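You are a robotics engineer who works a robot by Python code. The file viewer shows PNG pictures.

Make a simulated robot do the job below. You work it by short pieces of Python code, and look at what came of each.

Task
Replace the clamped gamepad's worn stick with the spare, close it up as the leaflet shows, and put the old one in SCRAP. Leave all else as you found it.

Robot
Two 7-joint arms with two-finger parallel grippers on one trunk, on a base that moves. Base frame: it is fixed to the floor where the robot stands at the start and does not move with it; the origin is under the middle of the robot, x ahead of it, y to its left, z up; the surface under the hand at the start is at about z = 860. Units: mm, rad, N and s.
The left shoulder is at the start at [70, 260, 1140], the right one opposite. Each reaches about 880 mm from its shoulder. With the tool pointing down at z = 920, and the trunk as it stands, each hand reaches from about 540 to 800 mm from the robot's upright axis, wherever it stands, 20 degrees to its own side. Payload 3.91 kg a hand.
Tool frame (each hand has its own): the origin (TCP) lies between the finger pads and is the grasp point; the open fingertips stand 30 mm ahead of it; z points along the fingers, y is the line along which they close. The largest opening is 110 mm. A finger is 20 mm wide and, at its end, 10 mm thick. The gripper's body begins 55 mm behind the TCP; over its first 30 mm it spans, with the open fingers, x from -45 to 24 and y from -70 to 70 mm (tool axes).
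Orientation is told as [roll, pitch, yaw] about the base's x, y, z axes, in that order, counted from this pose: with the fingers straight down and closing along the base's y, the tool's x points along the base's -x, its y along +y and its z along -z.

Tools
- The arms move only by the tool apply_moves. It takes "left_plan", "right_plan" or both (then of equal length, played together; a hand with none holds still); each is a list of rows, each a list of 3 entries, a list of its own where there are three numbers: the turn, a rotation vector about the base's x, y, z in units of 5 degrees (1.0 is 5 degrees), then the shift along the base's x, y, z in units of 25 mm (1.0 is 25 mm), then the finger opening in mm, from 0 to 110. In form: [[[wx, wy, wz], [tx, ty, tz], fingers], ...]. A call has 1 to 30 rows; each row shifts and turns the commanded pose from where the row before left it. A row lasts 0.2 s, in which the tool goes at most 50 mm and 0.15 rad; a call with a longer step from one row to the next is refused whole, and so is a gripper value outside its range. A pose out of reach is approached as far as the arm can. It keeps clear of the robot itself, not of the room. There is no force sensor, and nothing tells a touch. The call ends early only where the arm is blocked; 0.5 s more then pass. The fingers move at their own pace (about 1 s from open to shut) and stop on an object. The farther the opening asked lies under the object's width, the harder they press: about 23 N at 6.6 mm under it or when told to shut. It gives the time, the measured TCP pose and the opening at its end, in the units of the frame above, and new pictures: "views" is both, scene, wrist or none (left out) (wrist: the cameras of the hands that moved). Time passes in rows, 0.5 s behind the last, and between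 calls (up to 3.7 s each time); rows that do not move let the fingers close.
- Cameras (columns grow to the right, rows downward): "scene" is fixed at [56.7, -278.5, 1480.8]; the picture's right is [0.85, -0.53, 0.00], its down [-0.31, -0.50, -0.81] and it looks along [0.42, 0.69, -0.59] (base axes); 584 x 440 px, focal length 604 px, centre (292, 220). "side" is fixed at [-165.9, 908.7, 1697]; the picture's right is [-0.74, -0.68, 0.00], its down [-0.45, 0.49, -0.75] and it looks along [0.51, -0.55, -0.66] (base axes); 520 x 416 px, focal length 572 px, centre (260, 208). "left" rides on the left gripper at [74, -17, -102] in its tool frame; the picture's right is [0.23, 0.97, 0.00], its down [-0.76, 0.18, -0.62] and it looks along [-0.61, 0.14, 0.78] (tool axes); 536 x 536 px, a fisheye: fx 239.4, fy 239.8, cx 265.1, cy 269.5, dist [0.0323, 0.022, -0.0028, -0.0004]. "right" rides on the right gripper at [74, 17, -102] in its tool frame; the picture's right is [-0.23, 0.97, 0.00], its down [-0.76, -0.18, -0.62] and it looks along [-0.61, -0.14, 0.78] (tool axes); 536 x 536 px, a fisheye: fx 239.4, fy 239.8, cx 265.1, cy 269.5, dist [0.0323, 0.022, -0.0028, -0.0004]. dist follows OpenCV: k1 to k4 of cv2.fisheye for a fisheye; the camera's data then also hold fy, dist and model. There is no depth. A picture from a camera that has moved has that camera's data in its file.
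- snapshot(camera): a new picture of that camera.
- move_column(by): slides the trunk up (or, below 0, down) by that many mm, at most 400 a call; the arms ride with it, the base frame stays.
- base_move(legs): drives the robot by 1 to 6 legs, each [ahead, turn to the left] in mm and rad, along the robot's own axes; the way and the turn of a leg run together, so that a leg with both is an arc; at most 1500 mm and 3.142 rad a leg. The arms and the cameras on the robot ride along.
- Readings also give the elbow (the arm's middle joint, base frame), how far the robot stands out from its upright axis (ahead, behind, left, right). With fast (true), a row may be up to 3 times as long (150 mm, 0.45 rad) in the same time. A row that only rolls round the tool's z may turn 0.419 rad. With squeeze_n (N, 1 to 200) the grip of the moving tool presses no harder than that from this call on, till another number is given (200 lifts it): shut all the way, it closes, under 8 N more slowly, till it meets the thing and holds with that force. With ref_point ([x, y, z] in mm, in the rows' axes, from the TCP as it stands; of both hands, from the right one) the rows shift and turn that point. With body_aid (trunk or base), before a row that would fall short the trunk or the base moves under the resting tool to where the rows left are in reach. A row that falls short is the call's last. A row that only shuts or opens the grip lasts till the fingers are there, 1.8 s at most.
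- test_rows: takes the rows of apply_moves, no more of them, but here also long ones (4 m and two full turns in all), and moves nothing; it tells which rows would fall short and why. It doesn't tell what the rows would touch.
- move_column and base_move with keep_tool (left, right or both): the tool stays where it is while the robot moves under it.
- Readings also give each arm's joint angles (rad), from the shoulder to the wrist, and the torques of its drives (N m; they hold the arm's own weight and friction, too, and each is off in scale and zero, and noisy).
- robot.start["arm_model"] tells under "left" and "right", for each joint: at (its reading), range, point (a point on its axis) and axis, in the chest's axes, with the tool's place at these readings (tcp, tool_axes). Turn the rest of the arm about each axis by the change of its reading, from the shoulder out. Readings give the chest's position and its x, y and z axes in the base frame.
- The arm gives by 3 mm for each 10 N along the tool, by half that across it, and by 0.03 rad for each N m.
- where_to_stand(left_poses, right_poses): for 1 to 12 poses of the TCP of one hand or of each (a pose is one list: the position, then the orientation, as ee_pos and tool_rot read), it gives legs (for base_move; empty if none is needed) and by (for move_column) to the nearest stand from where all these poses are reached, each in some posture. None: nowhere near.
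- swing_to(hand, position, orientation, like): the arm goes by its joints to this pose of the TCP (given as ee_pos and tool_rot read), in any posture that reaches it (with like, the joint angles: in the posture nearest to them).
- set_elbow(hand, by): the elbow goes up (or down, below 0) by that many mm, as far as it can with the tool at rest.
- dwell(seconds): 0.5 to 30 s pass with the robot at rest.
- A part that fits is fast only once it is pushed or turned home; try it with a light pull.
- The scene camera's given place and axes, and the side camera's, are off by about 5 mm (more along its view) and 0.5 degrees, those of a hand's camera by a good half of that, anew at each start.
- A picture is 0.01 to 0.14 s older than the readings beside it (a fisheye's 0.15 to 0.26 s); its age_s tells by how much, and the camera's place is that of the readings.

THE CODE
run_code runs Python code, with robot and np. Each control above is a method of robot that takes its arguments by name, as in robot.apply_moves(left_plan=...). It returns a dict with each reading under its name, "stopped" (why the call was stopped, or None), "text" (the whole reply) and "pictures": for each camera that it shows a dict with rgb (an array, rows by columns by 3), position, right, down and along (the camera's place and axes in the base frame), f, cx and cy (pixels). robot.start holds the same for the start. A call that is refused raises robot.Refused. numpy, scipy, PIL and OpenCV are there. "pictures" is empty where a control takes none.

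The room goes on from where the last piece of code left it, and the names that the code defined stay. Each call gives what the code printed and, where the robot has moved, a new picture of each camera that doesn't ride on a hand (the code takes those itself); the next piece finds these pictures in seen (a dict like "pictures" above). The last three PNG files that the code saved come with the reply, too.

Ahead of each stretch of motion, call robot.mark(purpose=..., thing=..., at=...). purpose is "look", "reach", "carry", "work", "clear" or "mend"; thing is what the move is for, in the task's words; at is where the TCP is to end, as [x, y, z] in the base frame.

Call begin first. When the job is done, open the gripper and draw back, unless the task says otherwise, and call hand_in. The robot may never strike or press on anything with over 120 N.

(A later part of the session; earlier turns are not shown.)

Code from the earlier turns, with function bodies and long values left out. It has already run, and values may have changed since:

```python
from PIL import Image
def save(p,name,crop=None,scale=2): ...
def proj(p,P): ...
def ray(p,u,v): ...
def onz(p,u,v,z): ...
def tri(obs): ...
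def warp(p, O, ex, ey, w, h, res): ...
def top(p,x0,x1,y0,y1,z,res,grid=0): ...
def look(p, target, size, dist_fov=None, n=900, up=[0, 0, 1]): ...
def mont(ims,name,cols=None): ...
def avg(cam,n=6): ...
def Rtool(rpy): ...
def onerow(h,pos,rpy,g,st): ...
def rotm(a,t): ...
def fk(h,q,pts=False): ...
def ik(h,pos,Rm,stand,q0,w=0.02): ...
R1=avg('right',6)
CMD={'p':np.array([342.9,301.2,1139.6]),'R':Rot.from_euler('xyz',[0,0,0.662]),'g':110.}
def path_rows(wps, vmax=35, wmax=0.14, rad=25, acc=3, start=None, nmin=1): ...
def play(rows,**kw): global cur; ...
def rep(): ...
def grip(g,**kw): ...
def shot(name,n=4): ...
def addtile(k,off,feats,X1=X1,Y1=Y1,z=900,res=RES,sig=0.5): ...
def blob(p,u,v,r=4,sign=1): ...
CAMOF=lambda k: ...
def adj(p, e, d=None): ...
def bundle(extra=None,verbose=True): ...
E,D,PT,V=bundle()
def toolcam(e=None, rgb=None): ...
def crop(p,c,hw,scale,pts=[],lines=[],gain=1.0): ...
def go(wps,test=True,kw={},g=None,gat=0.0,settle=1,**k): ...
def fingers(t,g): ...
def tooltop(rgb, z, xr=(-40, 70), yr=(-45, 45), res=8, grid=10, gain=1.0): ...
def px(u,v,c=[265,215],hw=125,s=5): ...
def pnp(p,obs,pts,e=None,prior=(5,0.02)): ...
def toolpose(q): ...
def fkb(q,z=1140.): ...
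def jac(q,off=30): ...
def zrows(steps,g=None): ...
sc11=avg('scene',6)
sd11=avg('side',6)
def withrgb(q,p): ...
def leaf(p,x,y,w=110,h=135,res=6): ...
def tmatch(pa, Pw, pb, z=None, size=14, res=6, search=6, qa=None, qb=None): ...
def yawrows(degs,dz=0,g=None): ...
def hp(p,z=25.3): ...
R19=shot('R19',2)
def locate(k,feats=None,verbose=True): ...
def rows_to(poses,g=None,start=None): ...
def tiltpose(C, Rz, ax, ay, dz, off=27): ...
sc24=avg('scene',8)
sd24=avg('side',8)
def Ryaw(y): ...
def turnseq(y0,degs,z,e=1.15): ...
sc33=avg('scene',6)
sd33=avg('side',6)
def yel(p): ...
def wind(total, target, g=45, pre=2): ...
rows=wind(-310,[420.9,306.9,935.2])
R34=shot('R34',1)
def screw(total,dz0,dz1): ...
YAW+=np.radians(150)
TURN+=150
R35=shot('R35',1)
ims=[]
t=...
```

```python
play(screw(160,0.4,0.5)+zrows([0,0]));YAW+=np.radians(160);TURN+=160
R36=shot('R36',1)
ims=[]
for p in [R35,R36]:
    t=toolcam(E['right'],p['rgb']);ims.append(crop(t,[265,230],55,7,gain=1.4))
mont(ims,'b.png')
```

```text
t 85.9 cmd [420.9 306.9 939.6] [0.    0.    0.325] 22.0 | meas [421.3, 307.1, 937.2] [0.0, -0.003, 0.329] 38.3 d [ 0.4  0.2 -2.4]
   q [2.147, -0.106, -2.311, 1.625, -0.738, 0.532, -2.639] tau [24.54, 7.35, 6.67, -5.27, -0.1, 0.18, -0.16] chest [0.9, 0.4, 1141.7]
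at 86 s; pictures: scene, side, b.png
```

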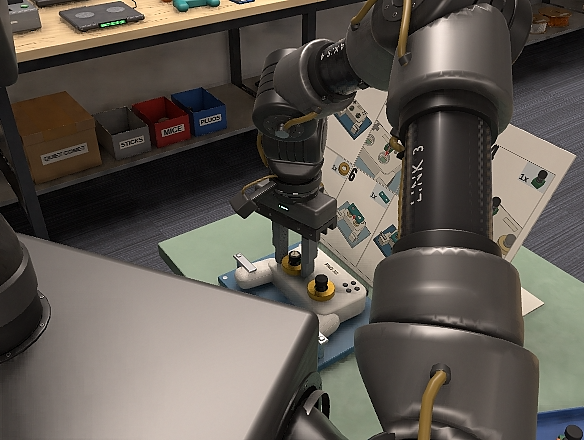

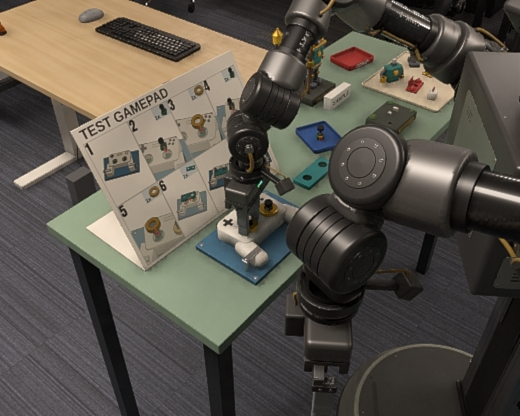

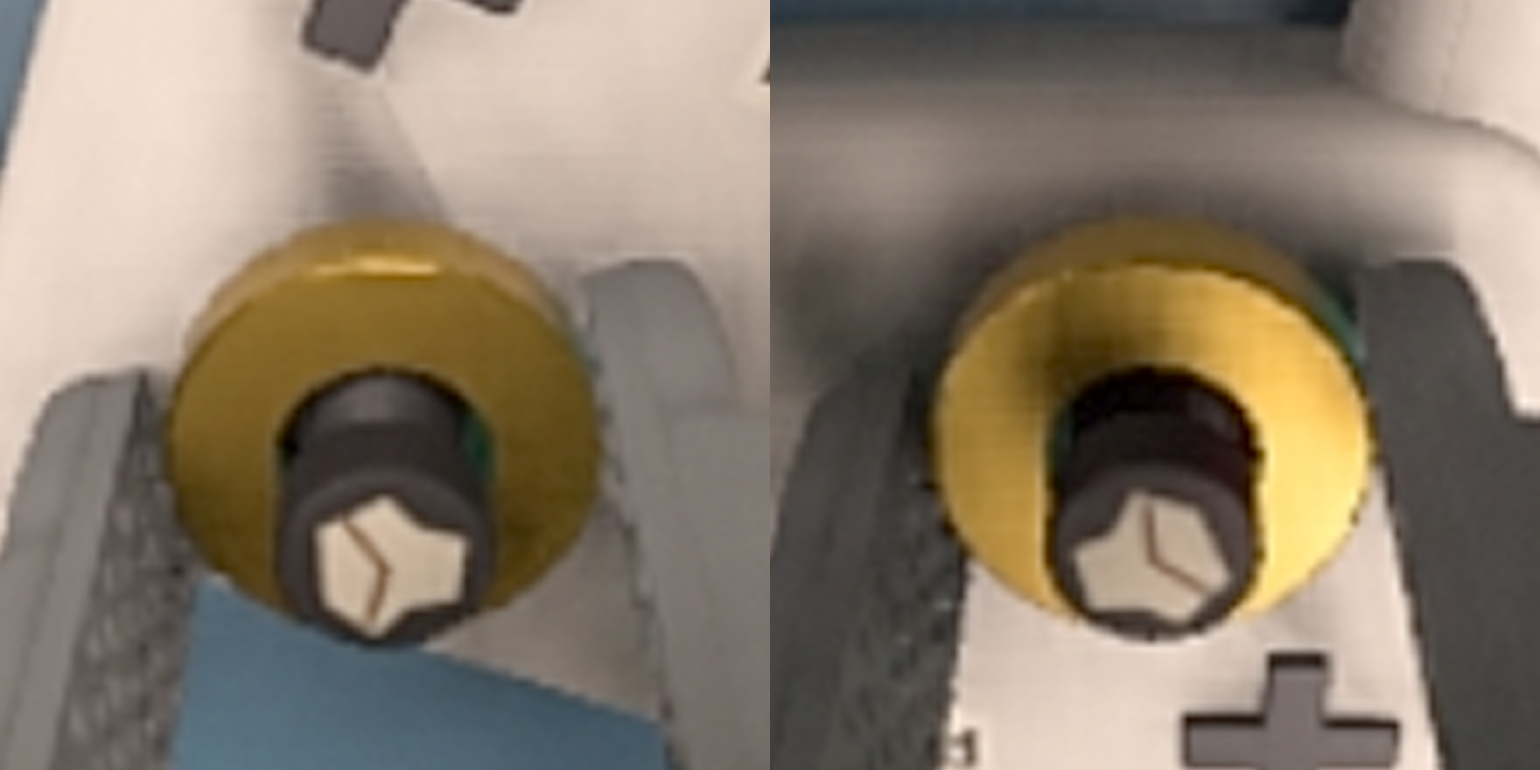

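```python
rows=wind(-310,[420.9,306.9,936.6])
play(rows);YAW-=np.radians(310)
grip(22)
R37=shot('R37',1)
play(screw(150,2.5,1.0)+zrows([0,0]));YAW+=np.radians(150);TURN+=150
R38=shot('R38',1)
ims=[]
for p in [R37,R38]:
    t=toolcam(E['right'],p['rgb']);ims.append(crop(t,[265,230],55,7,gain=1.4))
mont(ims,'b.png')
```

```text
t 90.5 cmd [420.9 306.9 936.6] [0.    0.    1.198] 45.0 | meas [421.1, 306.5, 937.2] [-0.003, 0.001, 1.198] 45.0 d [ 0.2 -0.4  0.6]
   q [1.925, 0.003, -1.925, 1.541, -1.23, 0.363, 2.571] tau [23.35, 3.86, 8.19, -3.68, -0.29, -0.08, -0.2] chest [0.4, 1.1, 1140.7]
t 91.3 cmd [420.9 306.9 936.6] [0.    0.    1.198] 22 | meas [421.2, 306.7, 937.2] [-0.003, 0.001, 1.198] 38.3 d [ 0.3 -0.2  0.6]
   q [1.925, 0.002, -1.925, 1.539, -1.232, 0.361, 2.569] tau [24.08, 3.57, 8.58, -3.35, -0.05, 0.15, -0.15] chest [0.2, 1.1, 1140.7]
t 93.6 cmd [420.9 306.9 940.1] [ 0.     0.    -2.468] 22.0 | meas [420.7, 307.4, 940.5] [-0.002, -0.003, -2.465] 38.4 d [-0.2  0.5  0.4]
   q [2.112, -0.079, -2.243, 1.607, -0.834, 0.518, 0.11] tau [22.62, 6.84, 5.95, -4.53, -0.25, 0.0, -0.14] chest [0.1, 1.2, 1141.2]
at 94 s; pictures: scene, side, b.png
```

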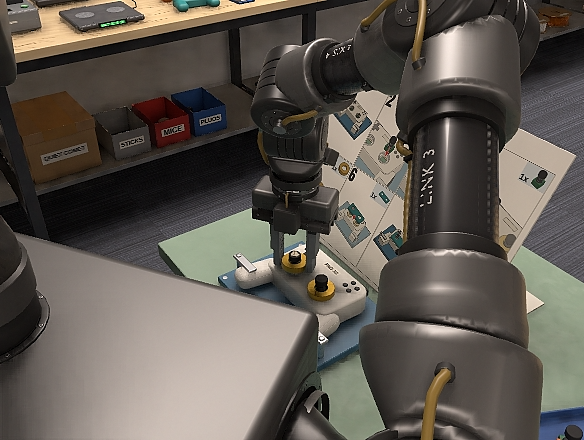

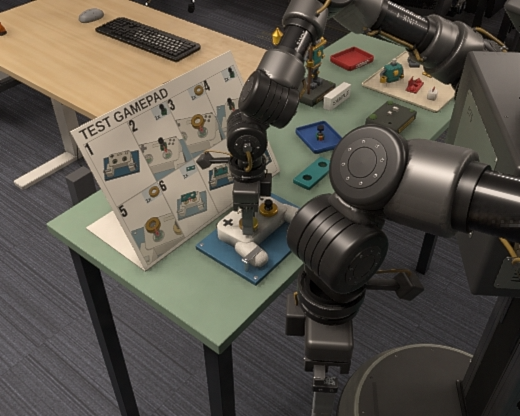

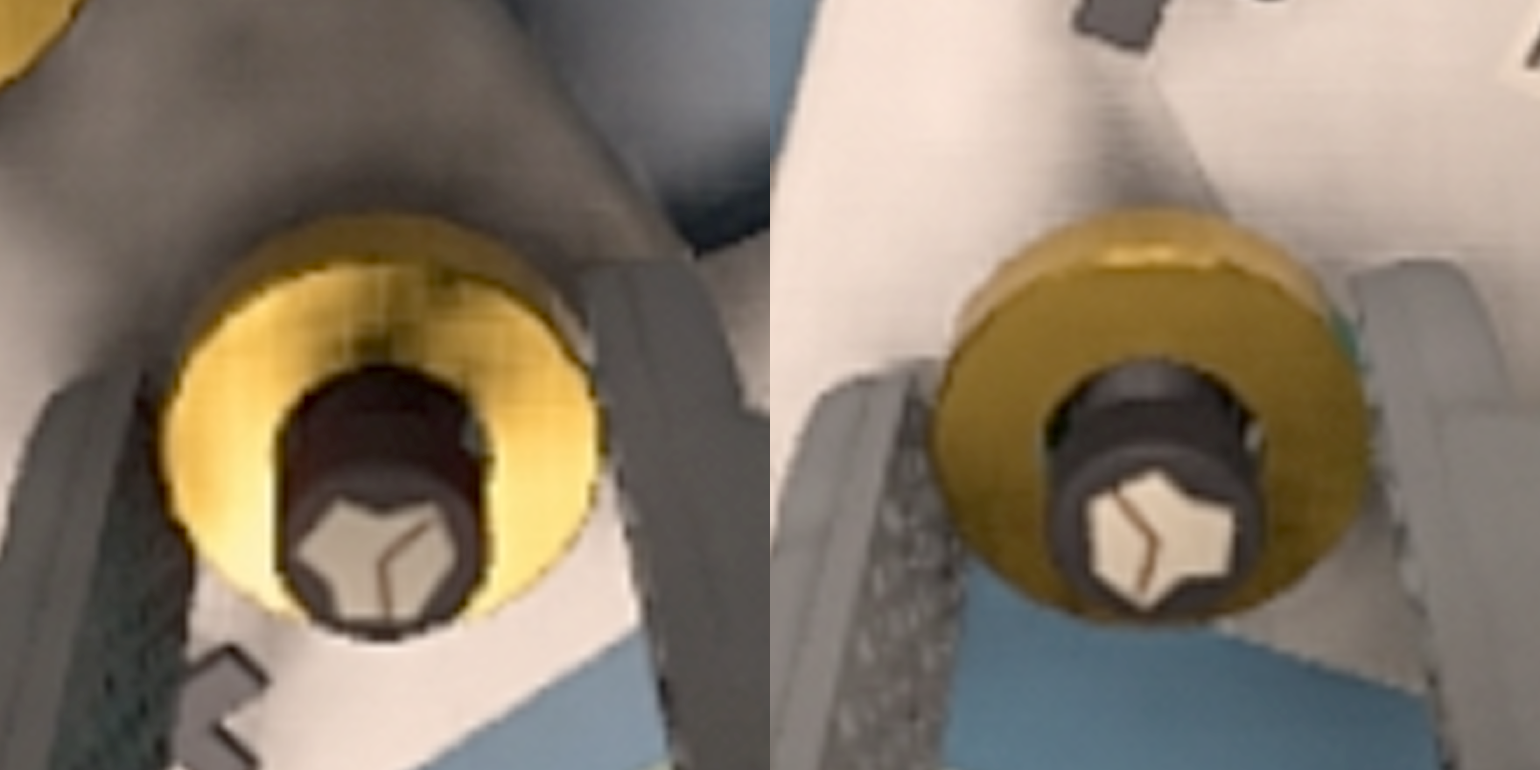

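```python
robot.mark(purpose='carry',thing="ring",at=[392,112,890.6])
play([[[0,0,0],[0.2/25,-0.25/25,1.5/25],22.]]+zrows([2.5,3,4,5,6,6,4,0,0]))
R39=shot('R39',2);sc39=avg('scene',3);sd39=avg('side',3)
t=toolcam(E['right'],R39['rgb'])
mont([crop(t,[265,210],70,5,gain=1.4),crop(sc39,[295,258],28,12.5,gain=1.2),crop(sd39,[248,218],28,12.5,gain=1.2)],'b.png')
```

```text
t 95.7 cmd [421.1 306.6 972.1] [ 0.     0.    -2.468] 22.0 | meas [420.6, 305.9, 971.8] [-0.002, -0.003, -2.467] 38.4 d [-0.5 -0.8 -0.3]
   q [2.168, -0.066, -2.217, 1.602, -0.86, 0.578, 0.099] tau [22.07, 6.22, 6.65, -5.24, -0.24, -0.03, -0.24] chest [0.2, 1.1, 1141.1]
at 96 s; pictures: scene, side
```

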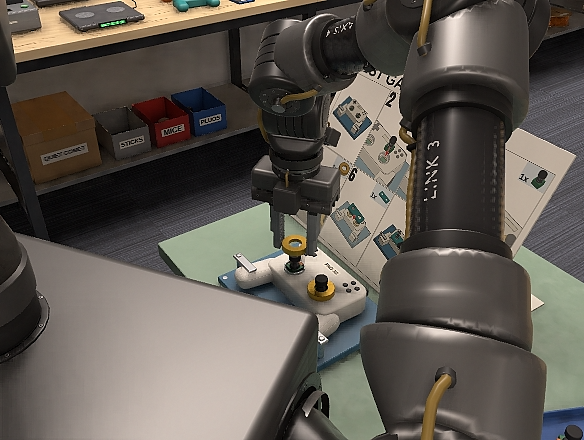

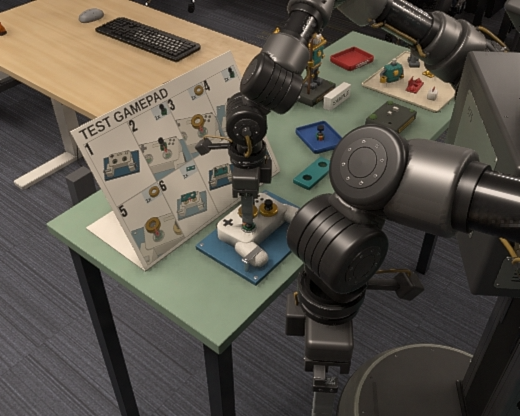

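View /workdir/runs/start0/b.png

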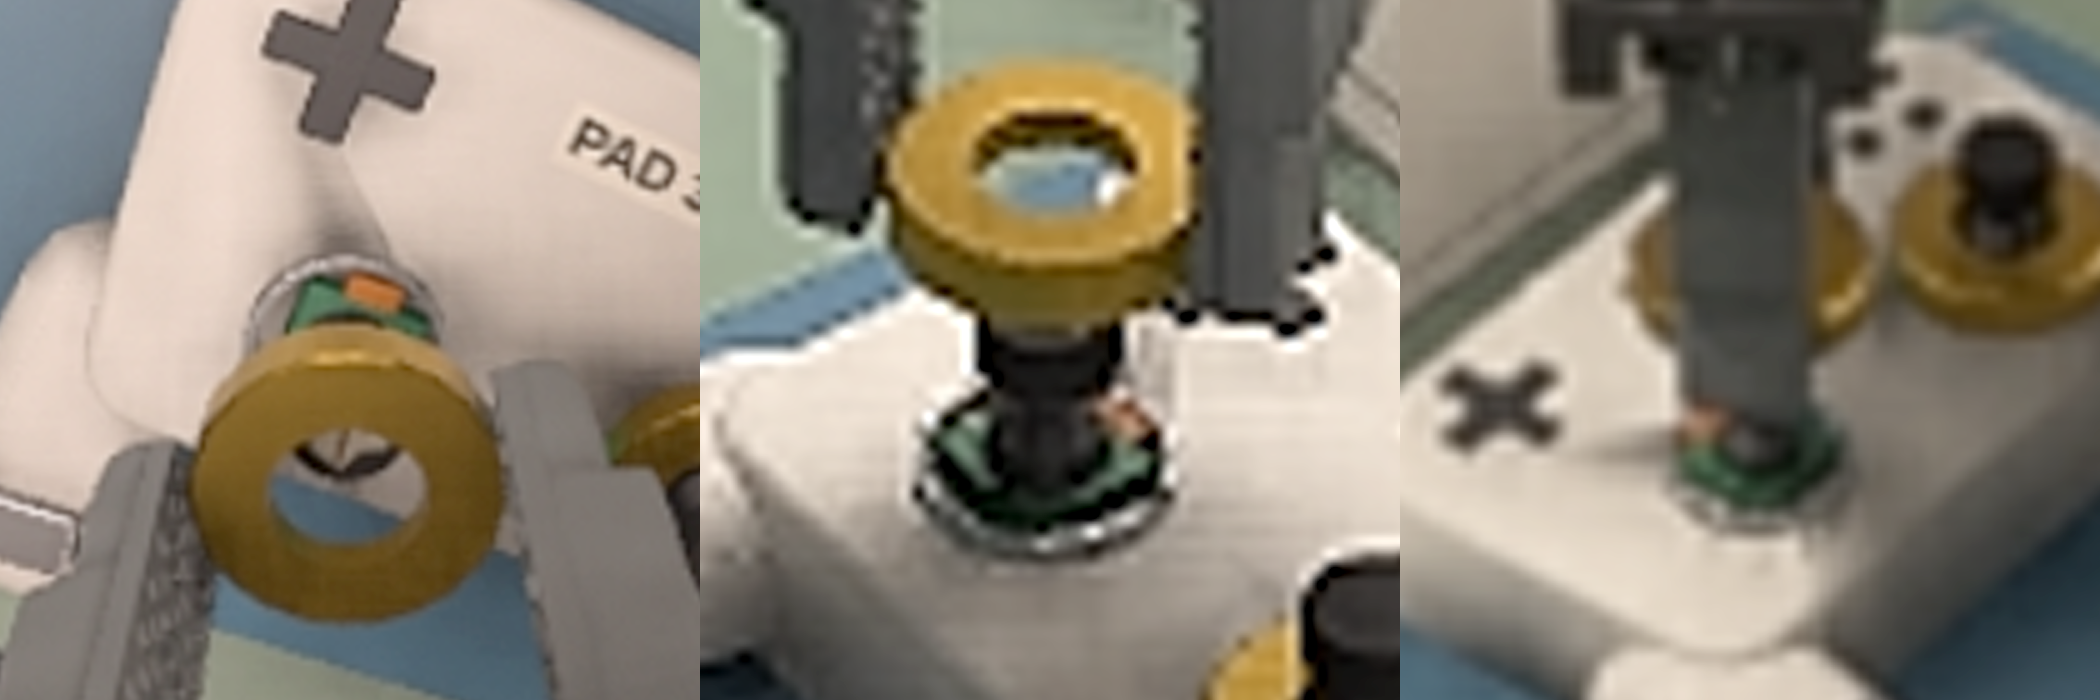

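```python
PRT=np.array([392,112,890.8])
rows=path_rows([([392,112,972],None,None),([392,112,897],None,None)],vmax=36,rad=50)+zrows([-3.3,-2,-0.9,0,0])
print(robot.test_rows(right_plan=rows)['text'])
play(rows)
R40=shot('R40',1)
robot.mark(purpose='clear',thing="ring",at=[392,112,930])
grip(48)
R41=shot('R41',2)
ims=[]
for p in [R39,R40,R41]:
    t=toolcam(E['right'],p['rgb']);ims.append(crop(t,[265,230],55,5,gain=1.4))
mont(ims,'a.png')
```

```text
every row is in reach
t 98.8 cmd [392.  112.  890.8] [ 0.     0.    -2.468] 22.0 | meas [392.2, 112.3, 890.5] [0.0, -0.002, -2.467] 38.4 d [ 0.2  0.3 -0.3]
   q [2.066, 0.271, -2.203, 2.342, -0.902, 0.038, 0.347] tau [19.79, 1.44, 6.27, -1.91, -0.16, 0.0, -0.14] chest [0.2, 1.2, 1140.8]
t 99.6 cmd [392.  112.  890.8] [ 0.     0.    -2.468] 48 | meas [392.2, 112.2, 890.5] [0.0, -0.002, -2.465] 48.4 d [ 0.2  0.2 -0.3]
   q [2.066, 0.271, -2.203, 2.342, -0.902, 0.038, 0.346] tau [19.56, 2.57, 6.36, -2.23, -0.2, 0.0, -0.18] chest [0.2, 1.0, 1140.9]
at 100 s; pictures: scene, side, a.png
```

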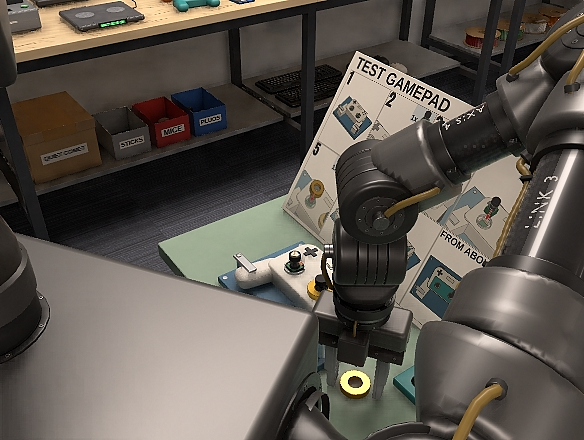

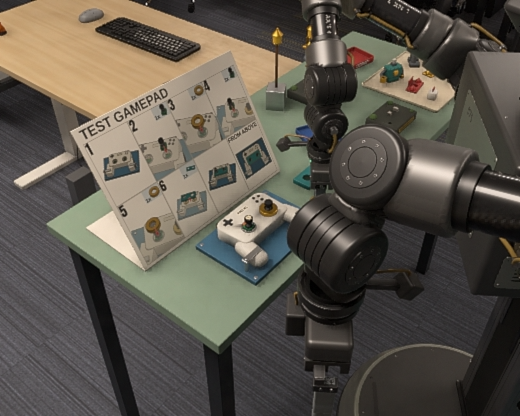

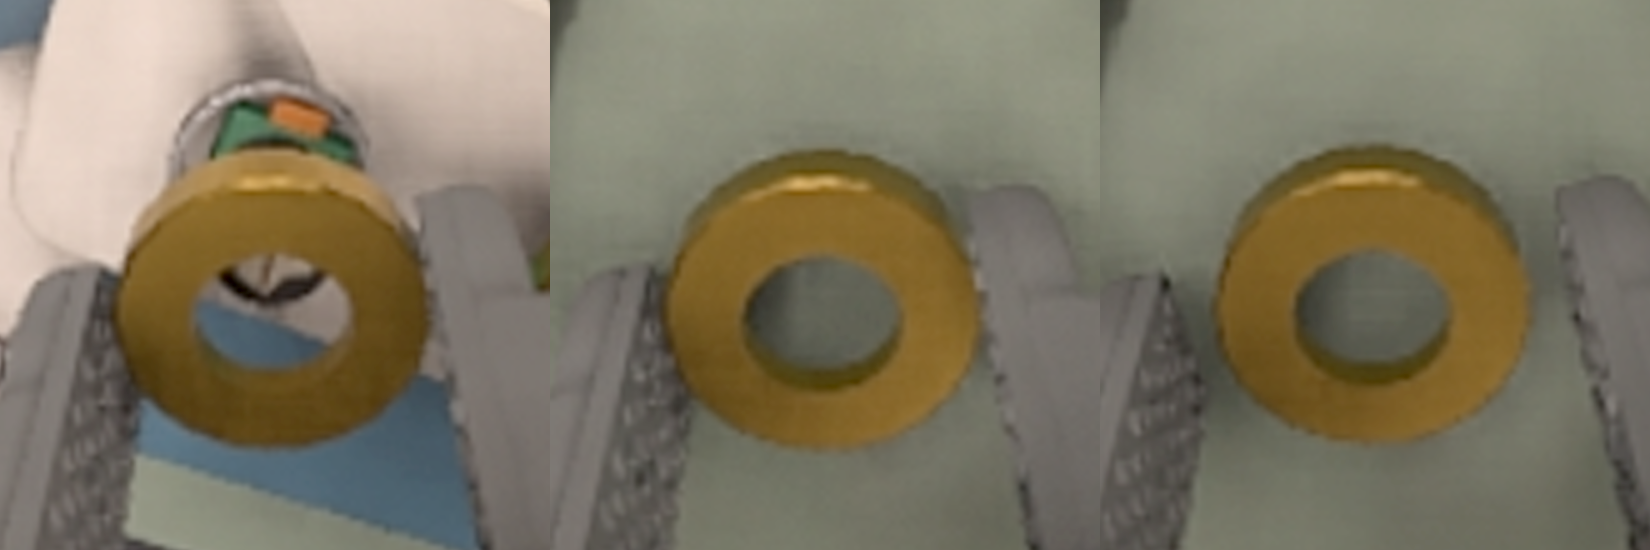

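```python
YS=-np.pi+0.063
PS=np.array([420.9,306.9,942.])
robot.mark(purpose='reach',thing="worn stick",at=PS.tolist())
rows=path_rows([([392,112,976],None,None),([420.9,306.9,976],[0,0,YS],None),([420.9,306.9,948],None,None)],vmax=38,rad=[50,20])+zrows([-4,-2,0,0])
for i,r_ in enumerate(rows):
    if i>=3: r_[2]=34.
print(len(rows),robot.test_rows(right_plan=rows)['text'])
play(rows)
R42=shot('R42',4)
t=toolcam(E['right'],R42['rgb'])
Image.fromarray(crop(t,[265,225],60,9,gain=1.4)).save('b.png')
mont([tooltop(R42['rgb'],z,(-25,25),(-25,25),res=12,grid=5,gain=1.4) for z in [13,35]],'a.png')
```

```text
14 every row is in reach
t 102.5 cmd [420.9 306.9 942. ] [ 0.     0.    -3.079] 34.0 | meas [420.0, 307.3, 940.9] [0.0, 0.002, -3.077] 34.1 d [-0.9  0.4 -1.1]
   q [2.061, -0.047, -2.14, 1.59, -0.967, 0.478, 0.672] tau [23.5, 5.57, 6.87, -4.17, -0.17, -0.02, -0.13] chest [0.2, 1.0, 1140.9]
at 103 s; pictures: scene, side, b.png, a.png
```

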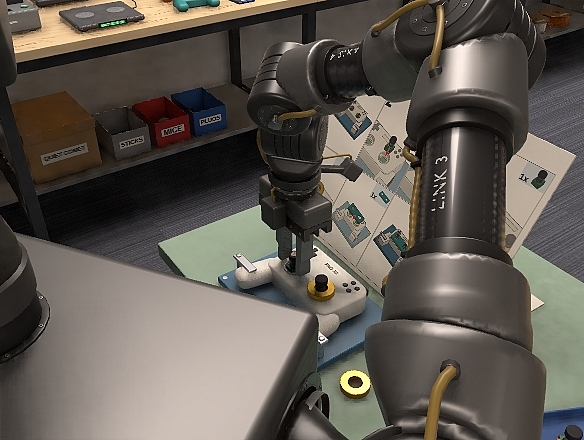

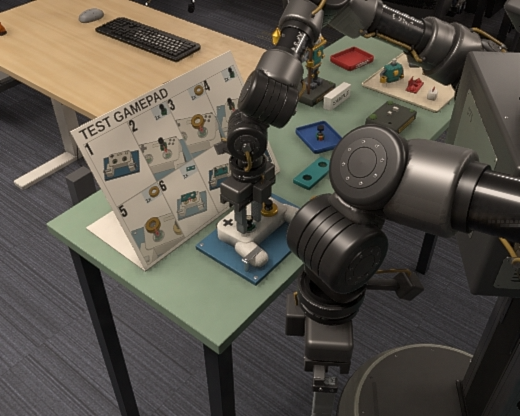

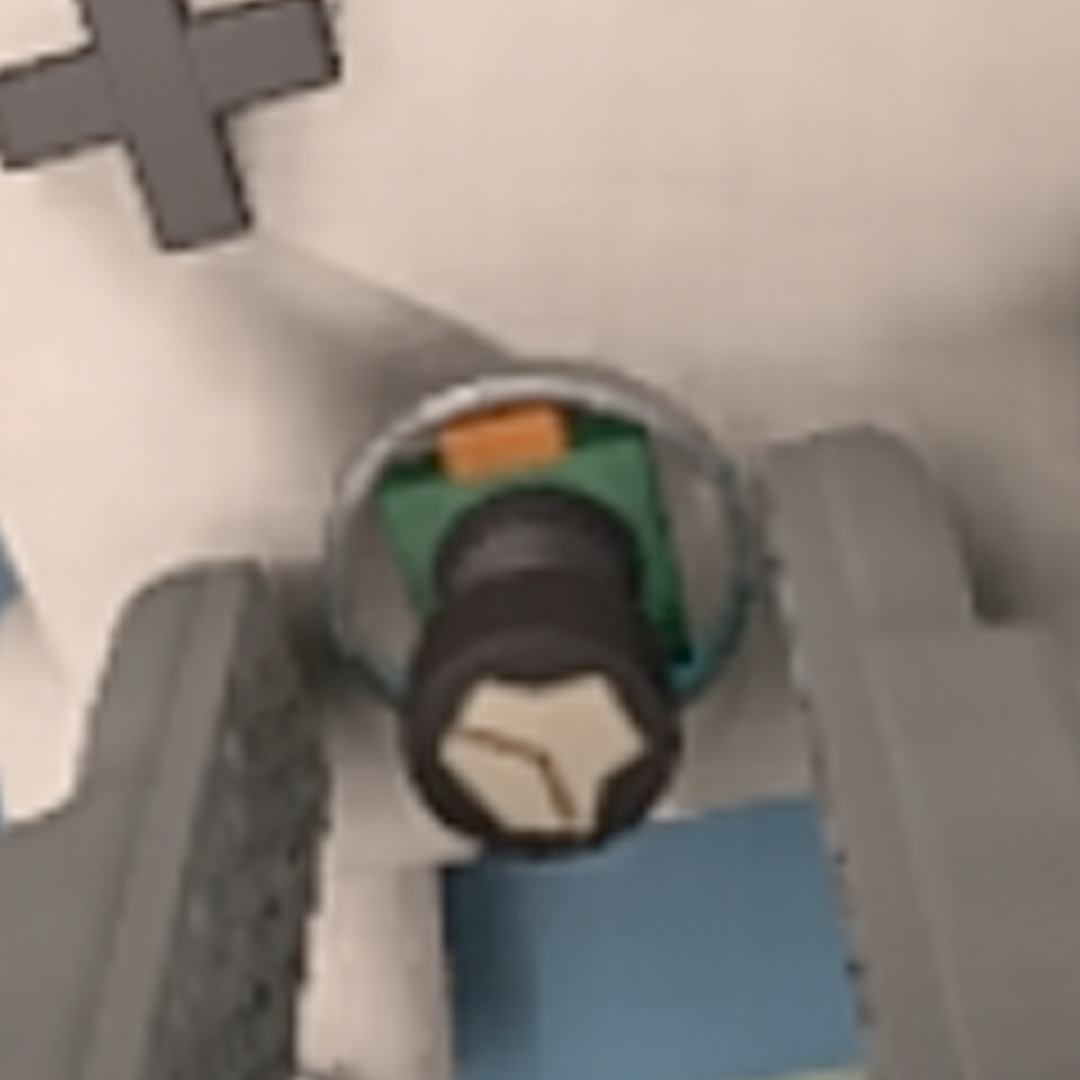

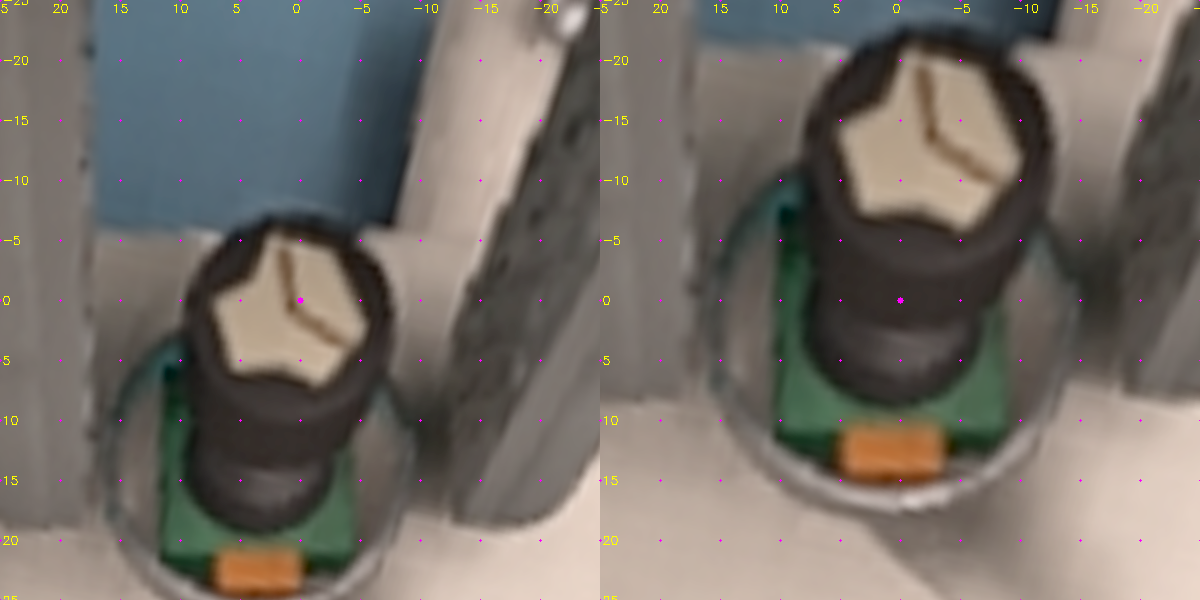

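```python
PS=np.array([421.4,306.3,942.])
play(rows_to([(PS,CMD['R'])],g=0)+[[[0,0,0],[0,0,0],0.]])
R43=shot('R43',3)
robot.mark(purpose='work',thing="worn stick: pull it out",at=[421.4,306.3,980])
play(zrows([2,2,2,2,0,0]))
R44=shot('R44',1)
ims=[]
for p in [R43,R44]:
    t=toolcam(E['right'],p['rgb']);ims.append(crop(t,[265,225],45,8,gain=1.4))
mont(ims,'a.png')
```

```text
t 103.5 cmd [421.4 306.3 942. ] [ 0.     0.    -3.079] 0.0 | meas [421.4, 306.9, 944.0] [0.0, 0.002, -3.077] 16.4 d [0.  0.6 2. ]
   q [2.063, -0.045, -2.142, 1.59, -0.969, 0.48, 0.668] tau [23.55, 5.43, 6.5, -4.28, -0.17, -0.03, -0.19] chest [0.2, 1.1, 1140.9]
t 104.8 cmd [421.4 306.3 950. ] [ 0.     0.    -3.079] 0.0 | meas [421.3, 306.9, 952.0] [0.0, 0.004, -3.078] 16.4 d [-0.1  0.6  2. ]
   q [2.077, -0.044, -2.135, 1.588, -0.976, 0.496, 0.665] tau [22.31, 5.12, 6.98, -4.74, -0.13, 0.0, -0.17] chest [0.1, 1.1, 1140.9]
at 105 s; pictures: scene, side, a.png
```

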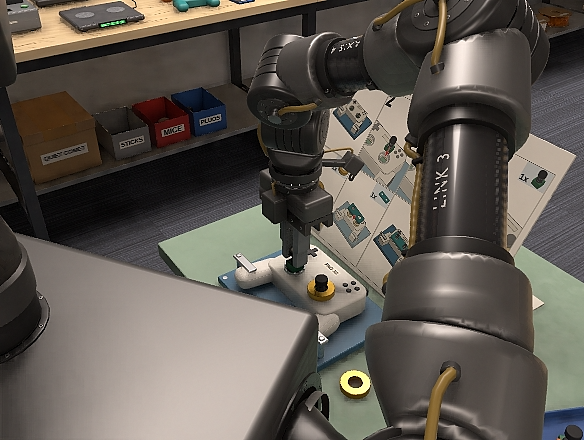

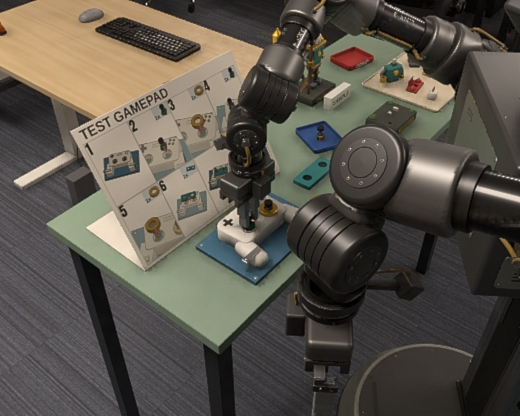

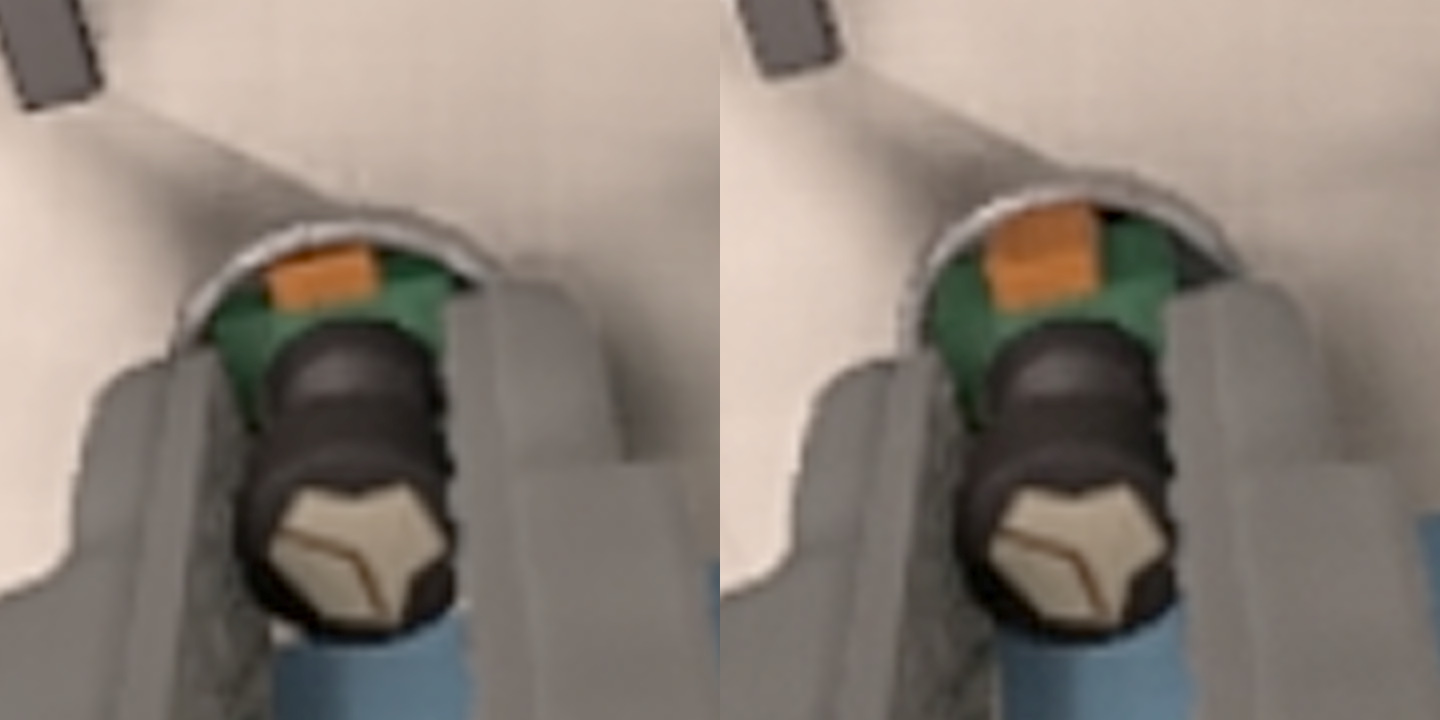

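```python
robot.mark(purpose='carry',thing="worn stick to SCRAP",at=[742,-500,905])
play(zrows([3,5,8,10,9,5,0,0]))
R45=shot('R45',4);sc45=avg('scene',3);sd45=avg('side',4)
t=toolcam(E['right'],R45['rgb'])
mont([crop(t,[265,205],60,6,gain=1.4),crop(sc45,[295,252],28,12.5,gain=1.2)],'a.png')
sdA=withrgb(V['sd'],sd45)
Image.fromarray(crop(withrgb(V['sd'],sd24),[335,70],75,8,gain=1.3)).save('b.png')
mont([look(adj(R19,E['right']),[700,-250,950],500,n=700),look(V['R2'],[700,-250,950],500,n=700)],'c.png')
```

```text
t 106.5 cmd [421.4 306.3 990. ] [ 0.     0.    -3.079] 0.0 | meas [421.8, 305.3, 991.4] [0.0, 0.002, -3.077] 16.4 d [ 0.4 -1.   1.4]
   q [2.147, -0.03, -2.101, 1.583, -1.014, 0.569, 0.646] tau [22.56, 6.39, 6.84, -4.87, -0.28, -0.04, -0.21] chest [0.1, 1.3, 1140.9]
at 107 s; pictures: scene, side, a.png, b.png, c.png
```

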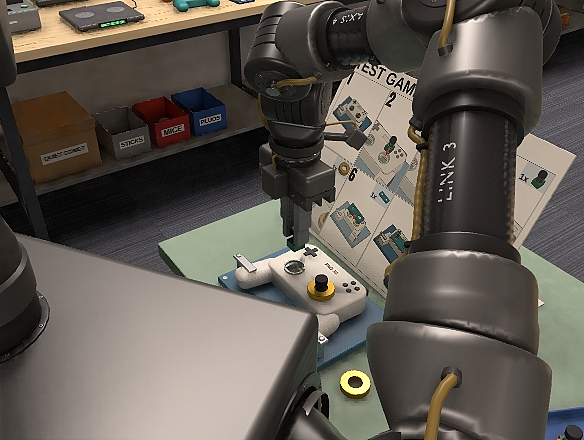

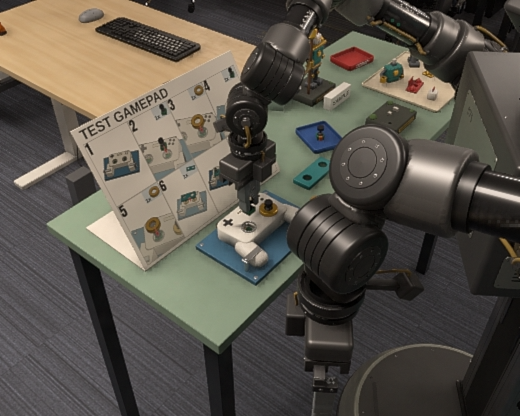

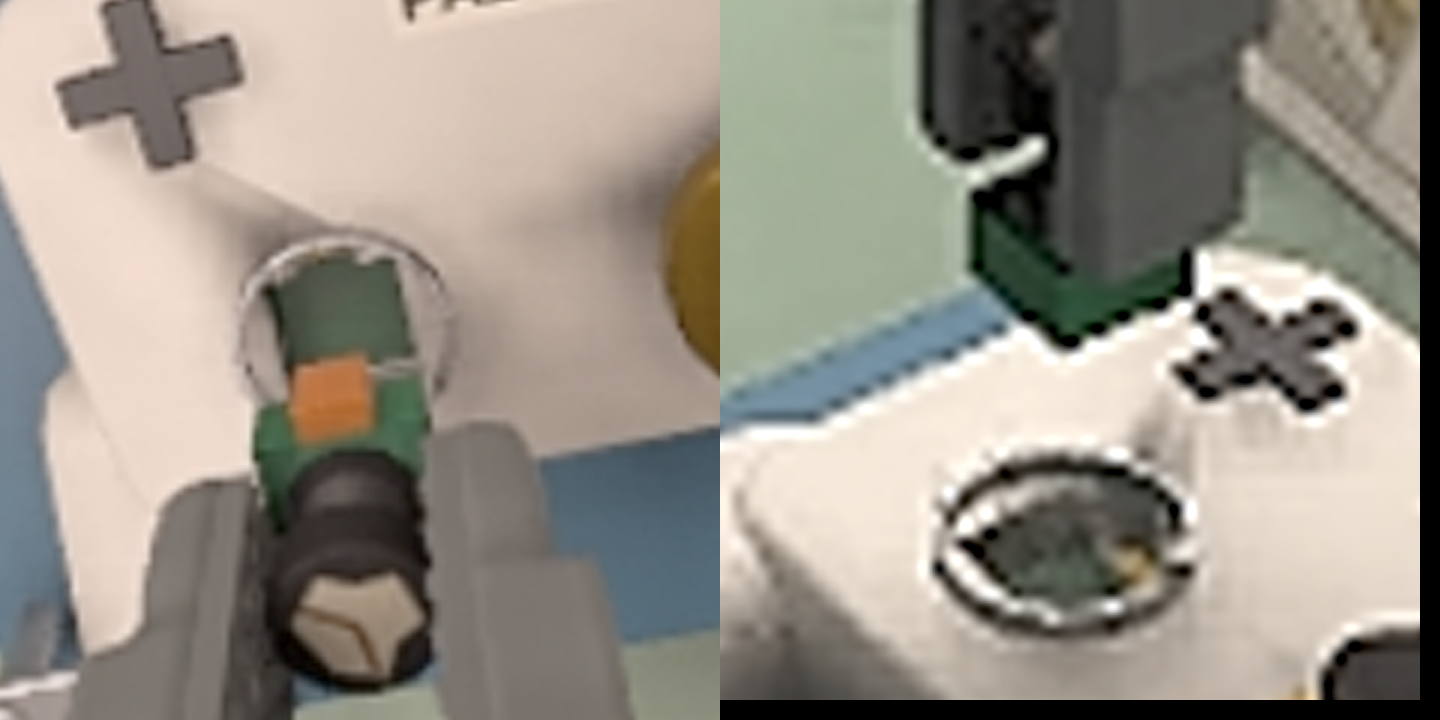

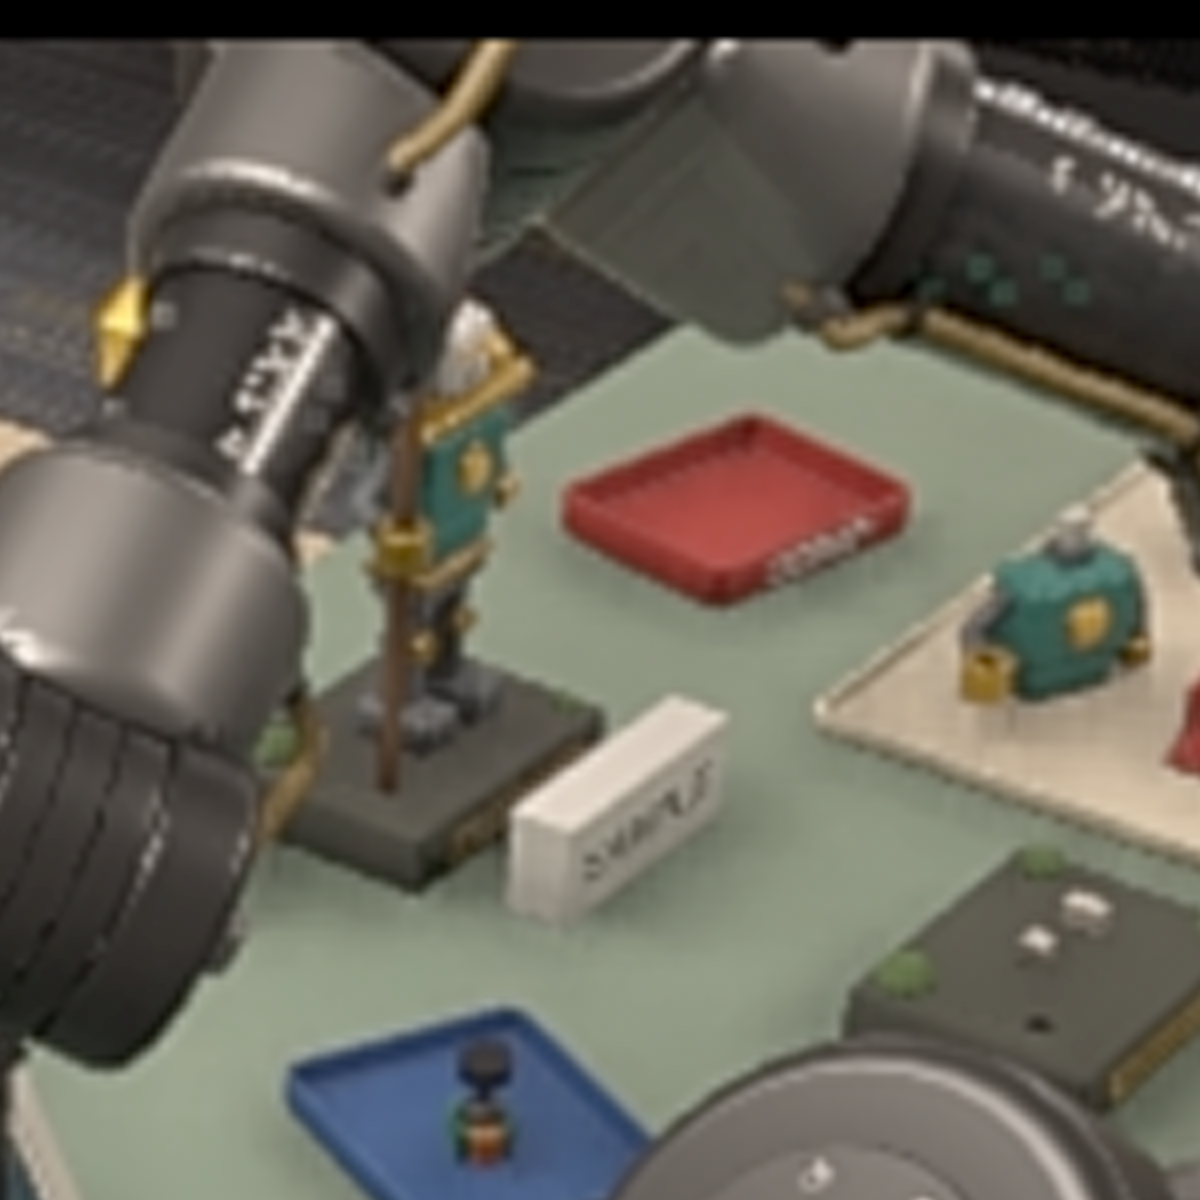

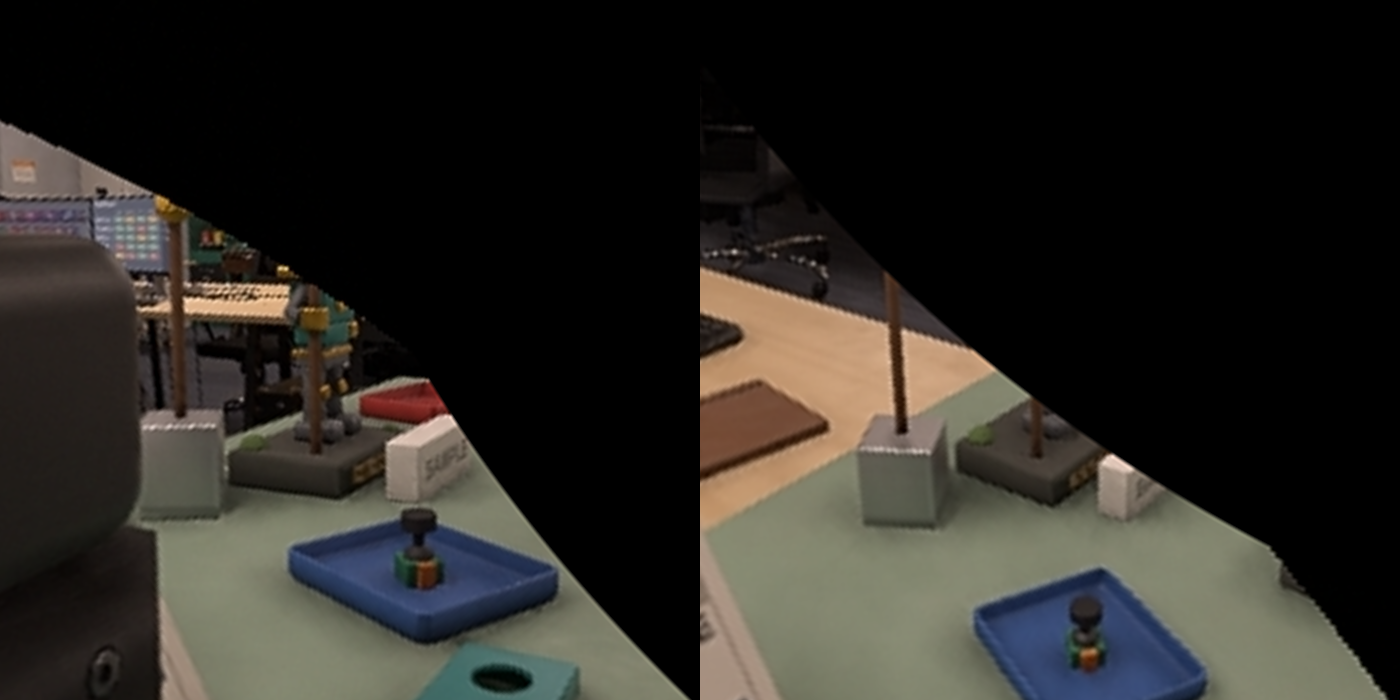

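```python
def sdp(u,v): return ((u+.5)/8+260-.5,(v+.5)/8-5-.5)
S_=V['sd']
C=[onz(S_,*sdp(*c),877) for c in [(750,415),(565,492),(720,572),(908,490)]];print(np.round(C),np.mean(C,0))
print('R1 tray',[onz(V['R1'],*proj(R1,[x,y,866]),877).round() for x,y in [(785,-578),(702,-566),(712,-445)]])
def vert(base,uvtop):
    zs=np.arange(880,1300,2);d=[np.linalg.norm(proj(S_,[base[0],base[1],z])-uvtop) for z in zs];return zs[np.argmin(d)]
b=onz(S_,*sdp(435,710),885);print('figure',b,vert(b,sdp(465,300)))
b=onz(S_,*sdp(387,790),885);print('spear',b)
b=onz(S_,276,92,915);print('rod',b,vert(b,(277,27)))
b=onz(S_,414,65,862);print('leg',b,vert(b,(416,39)))
for yaw in [-1.3,-1.8,-2.3,-2.8]:
    for mid in [[540,-400,1020],[560,-400,1060]]:
        rows=path_rows([([470,-100,1010],[0,0,(YS+yaw)/2],None),(mid,[0,0,yaw],None),([742,-500,1000],None,None),([742,-500,915],None,None)],vmax=48,rad=[120,80,40])
        print(yaw,mid,len(rows),robot.test_rows(right_plan=rows[:30])['text'])
```

```text
[[ 766. -540.  877.]
 [ 780. -438.  877.]
 [ 697. -426.  877.]
 [ 683. -529.  877.]] [ 731.506 -483.477  877.   ]
R1 tray [array([ 769., -555.,  877.]), array([ 689., -544.,  877.]), array([ 699., -427.,  877.])]
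figure [ 702.745 -261.039  885.   ] 1038
spear [ 680.381 -206.506  885.   ]
rod [ 716.089 -112.762  915.   ] 1096
leg [ 572.178 -589.989  862.   ] 944
-1.3 [540, -400, 1020] 23 right hand would fall short: row 9, 10, 11, 12, 13, 14, 15, 19, 20 (row 9: joint 3, 4 at its end (1 is at the shoulder); short by 41.0 mm and 0.087 rad; another posture of the arm reaches the last pose; with body_aid the robot looks for a place from which the rows are in reach)
-1.3 [560, -400, 1060] 23 right hand would fall short: row 9, 10, 11, 12, 13, 14, 16, 17, 18, 19, 20, 21 (row 9: joint 3, 4 at its end (1 is at the shoulder); short by 37.0 mm and 0.087 rad; another posture of the arm reaches the last pose; with body_aid the robot looks for a place from which the rows are in reach)
-1.8 [540, -400, 1020] 23 right hand would fall short: row 9, 10, 11, 12, 13, 14, 15, 19, 20 (row 9: joint 3, 4 at its end (1 is at the shoulder); short by 41.0 mm and 0.07 rad; another posture of the arm reaches the last pose; with body_aid the robot looks for a place from which the rows are in reach)
-1.8 [560, -400, 1060] 23 right hand would fall short: row 9, 10, 11, 12, 13, 14, 16, 17, 18, 19, 20, 21 (row 9: joint 3, 4 at its end (1 is at the shoulder); short by 37.0 mm and 0.07 rad; another posture of the arm reaches the last pose; with body_aid the robot looks for a place from which the rows are in reach)
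-2.3 [540, -400, 1020] 23 right hand would fall short: row 9, 10, 11, 12, 13, 14, 15, 19, 20 (row 9: joint 3, 4 at its end (1 is at the shoulder); short by 41.0 mm and 0.035 rad; another posture of the arm reaches the last pose; with body_aid the robot looks for a place from which the rows are in reach)
-2.3 [560, -400, 1060] 23 right hand would fall short: row 9, 10, 11, 12, 13, 14, 16, 17, 18, 19, 20, 21 (row 9: joint 3, 4 at its end (1 is at the shoulder); short by 37.0 mm and 0.035 rad; another posture of the arm reaches the last pose; with body_aid the robot looks for a place from which the rows are in reach)
-2.8 [540, -400, 1020] 23 right hand would fall short: row 9, 10, 11, 12, 13, 14, 15, 19, 20 (row 9: joint 3, 4 at its end (1 is at the shoulder); short by 41.0 mm and 0.017 rad; another posture of the arm reaches the last pose; with body_aid the robot looks for a place from which the rows are in reach)
-2.8 [560, -400, 1060] 23 right hand would fall short: row 9, 10, 11, 12, 15, 16, 17, 18, 19, 20, 21 (row 9: joint 3, 4 at its end (1 is at the shoulder); short by 37.0 mm and 0.017 rad; another posture of the arm reaches the last pose; with body_aid the robot looks for a place from which the rows are in reach)
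at 107 s; pictures: scene, side
```

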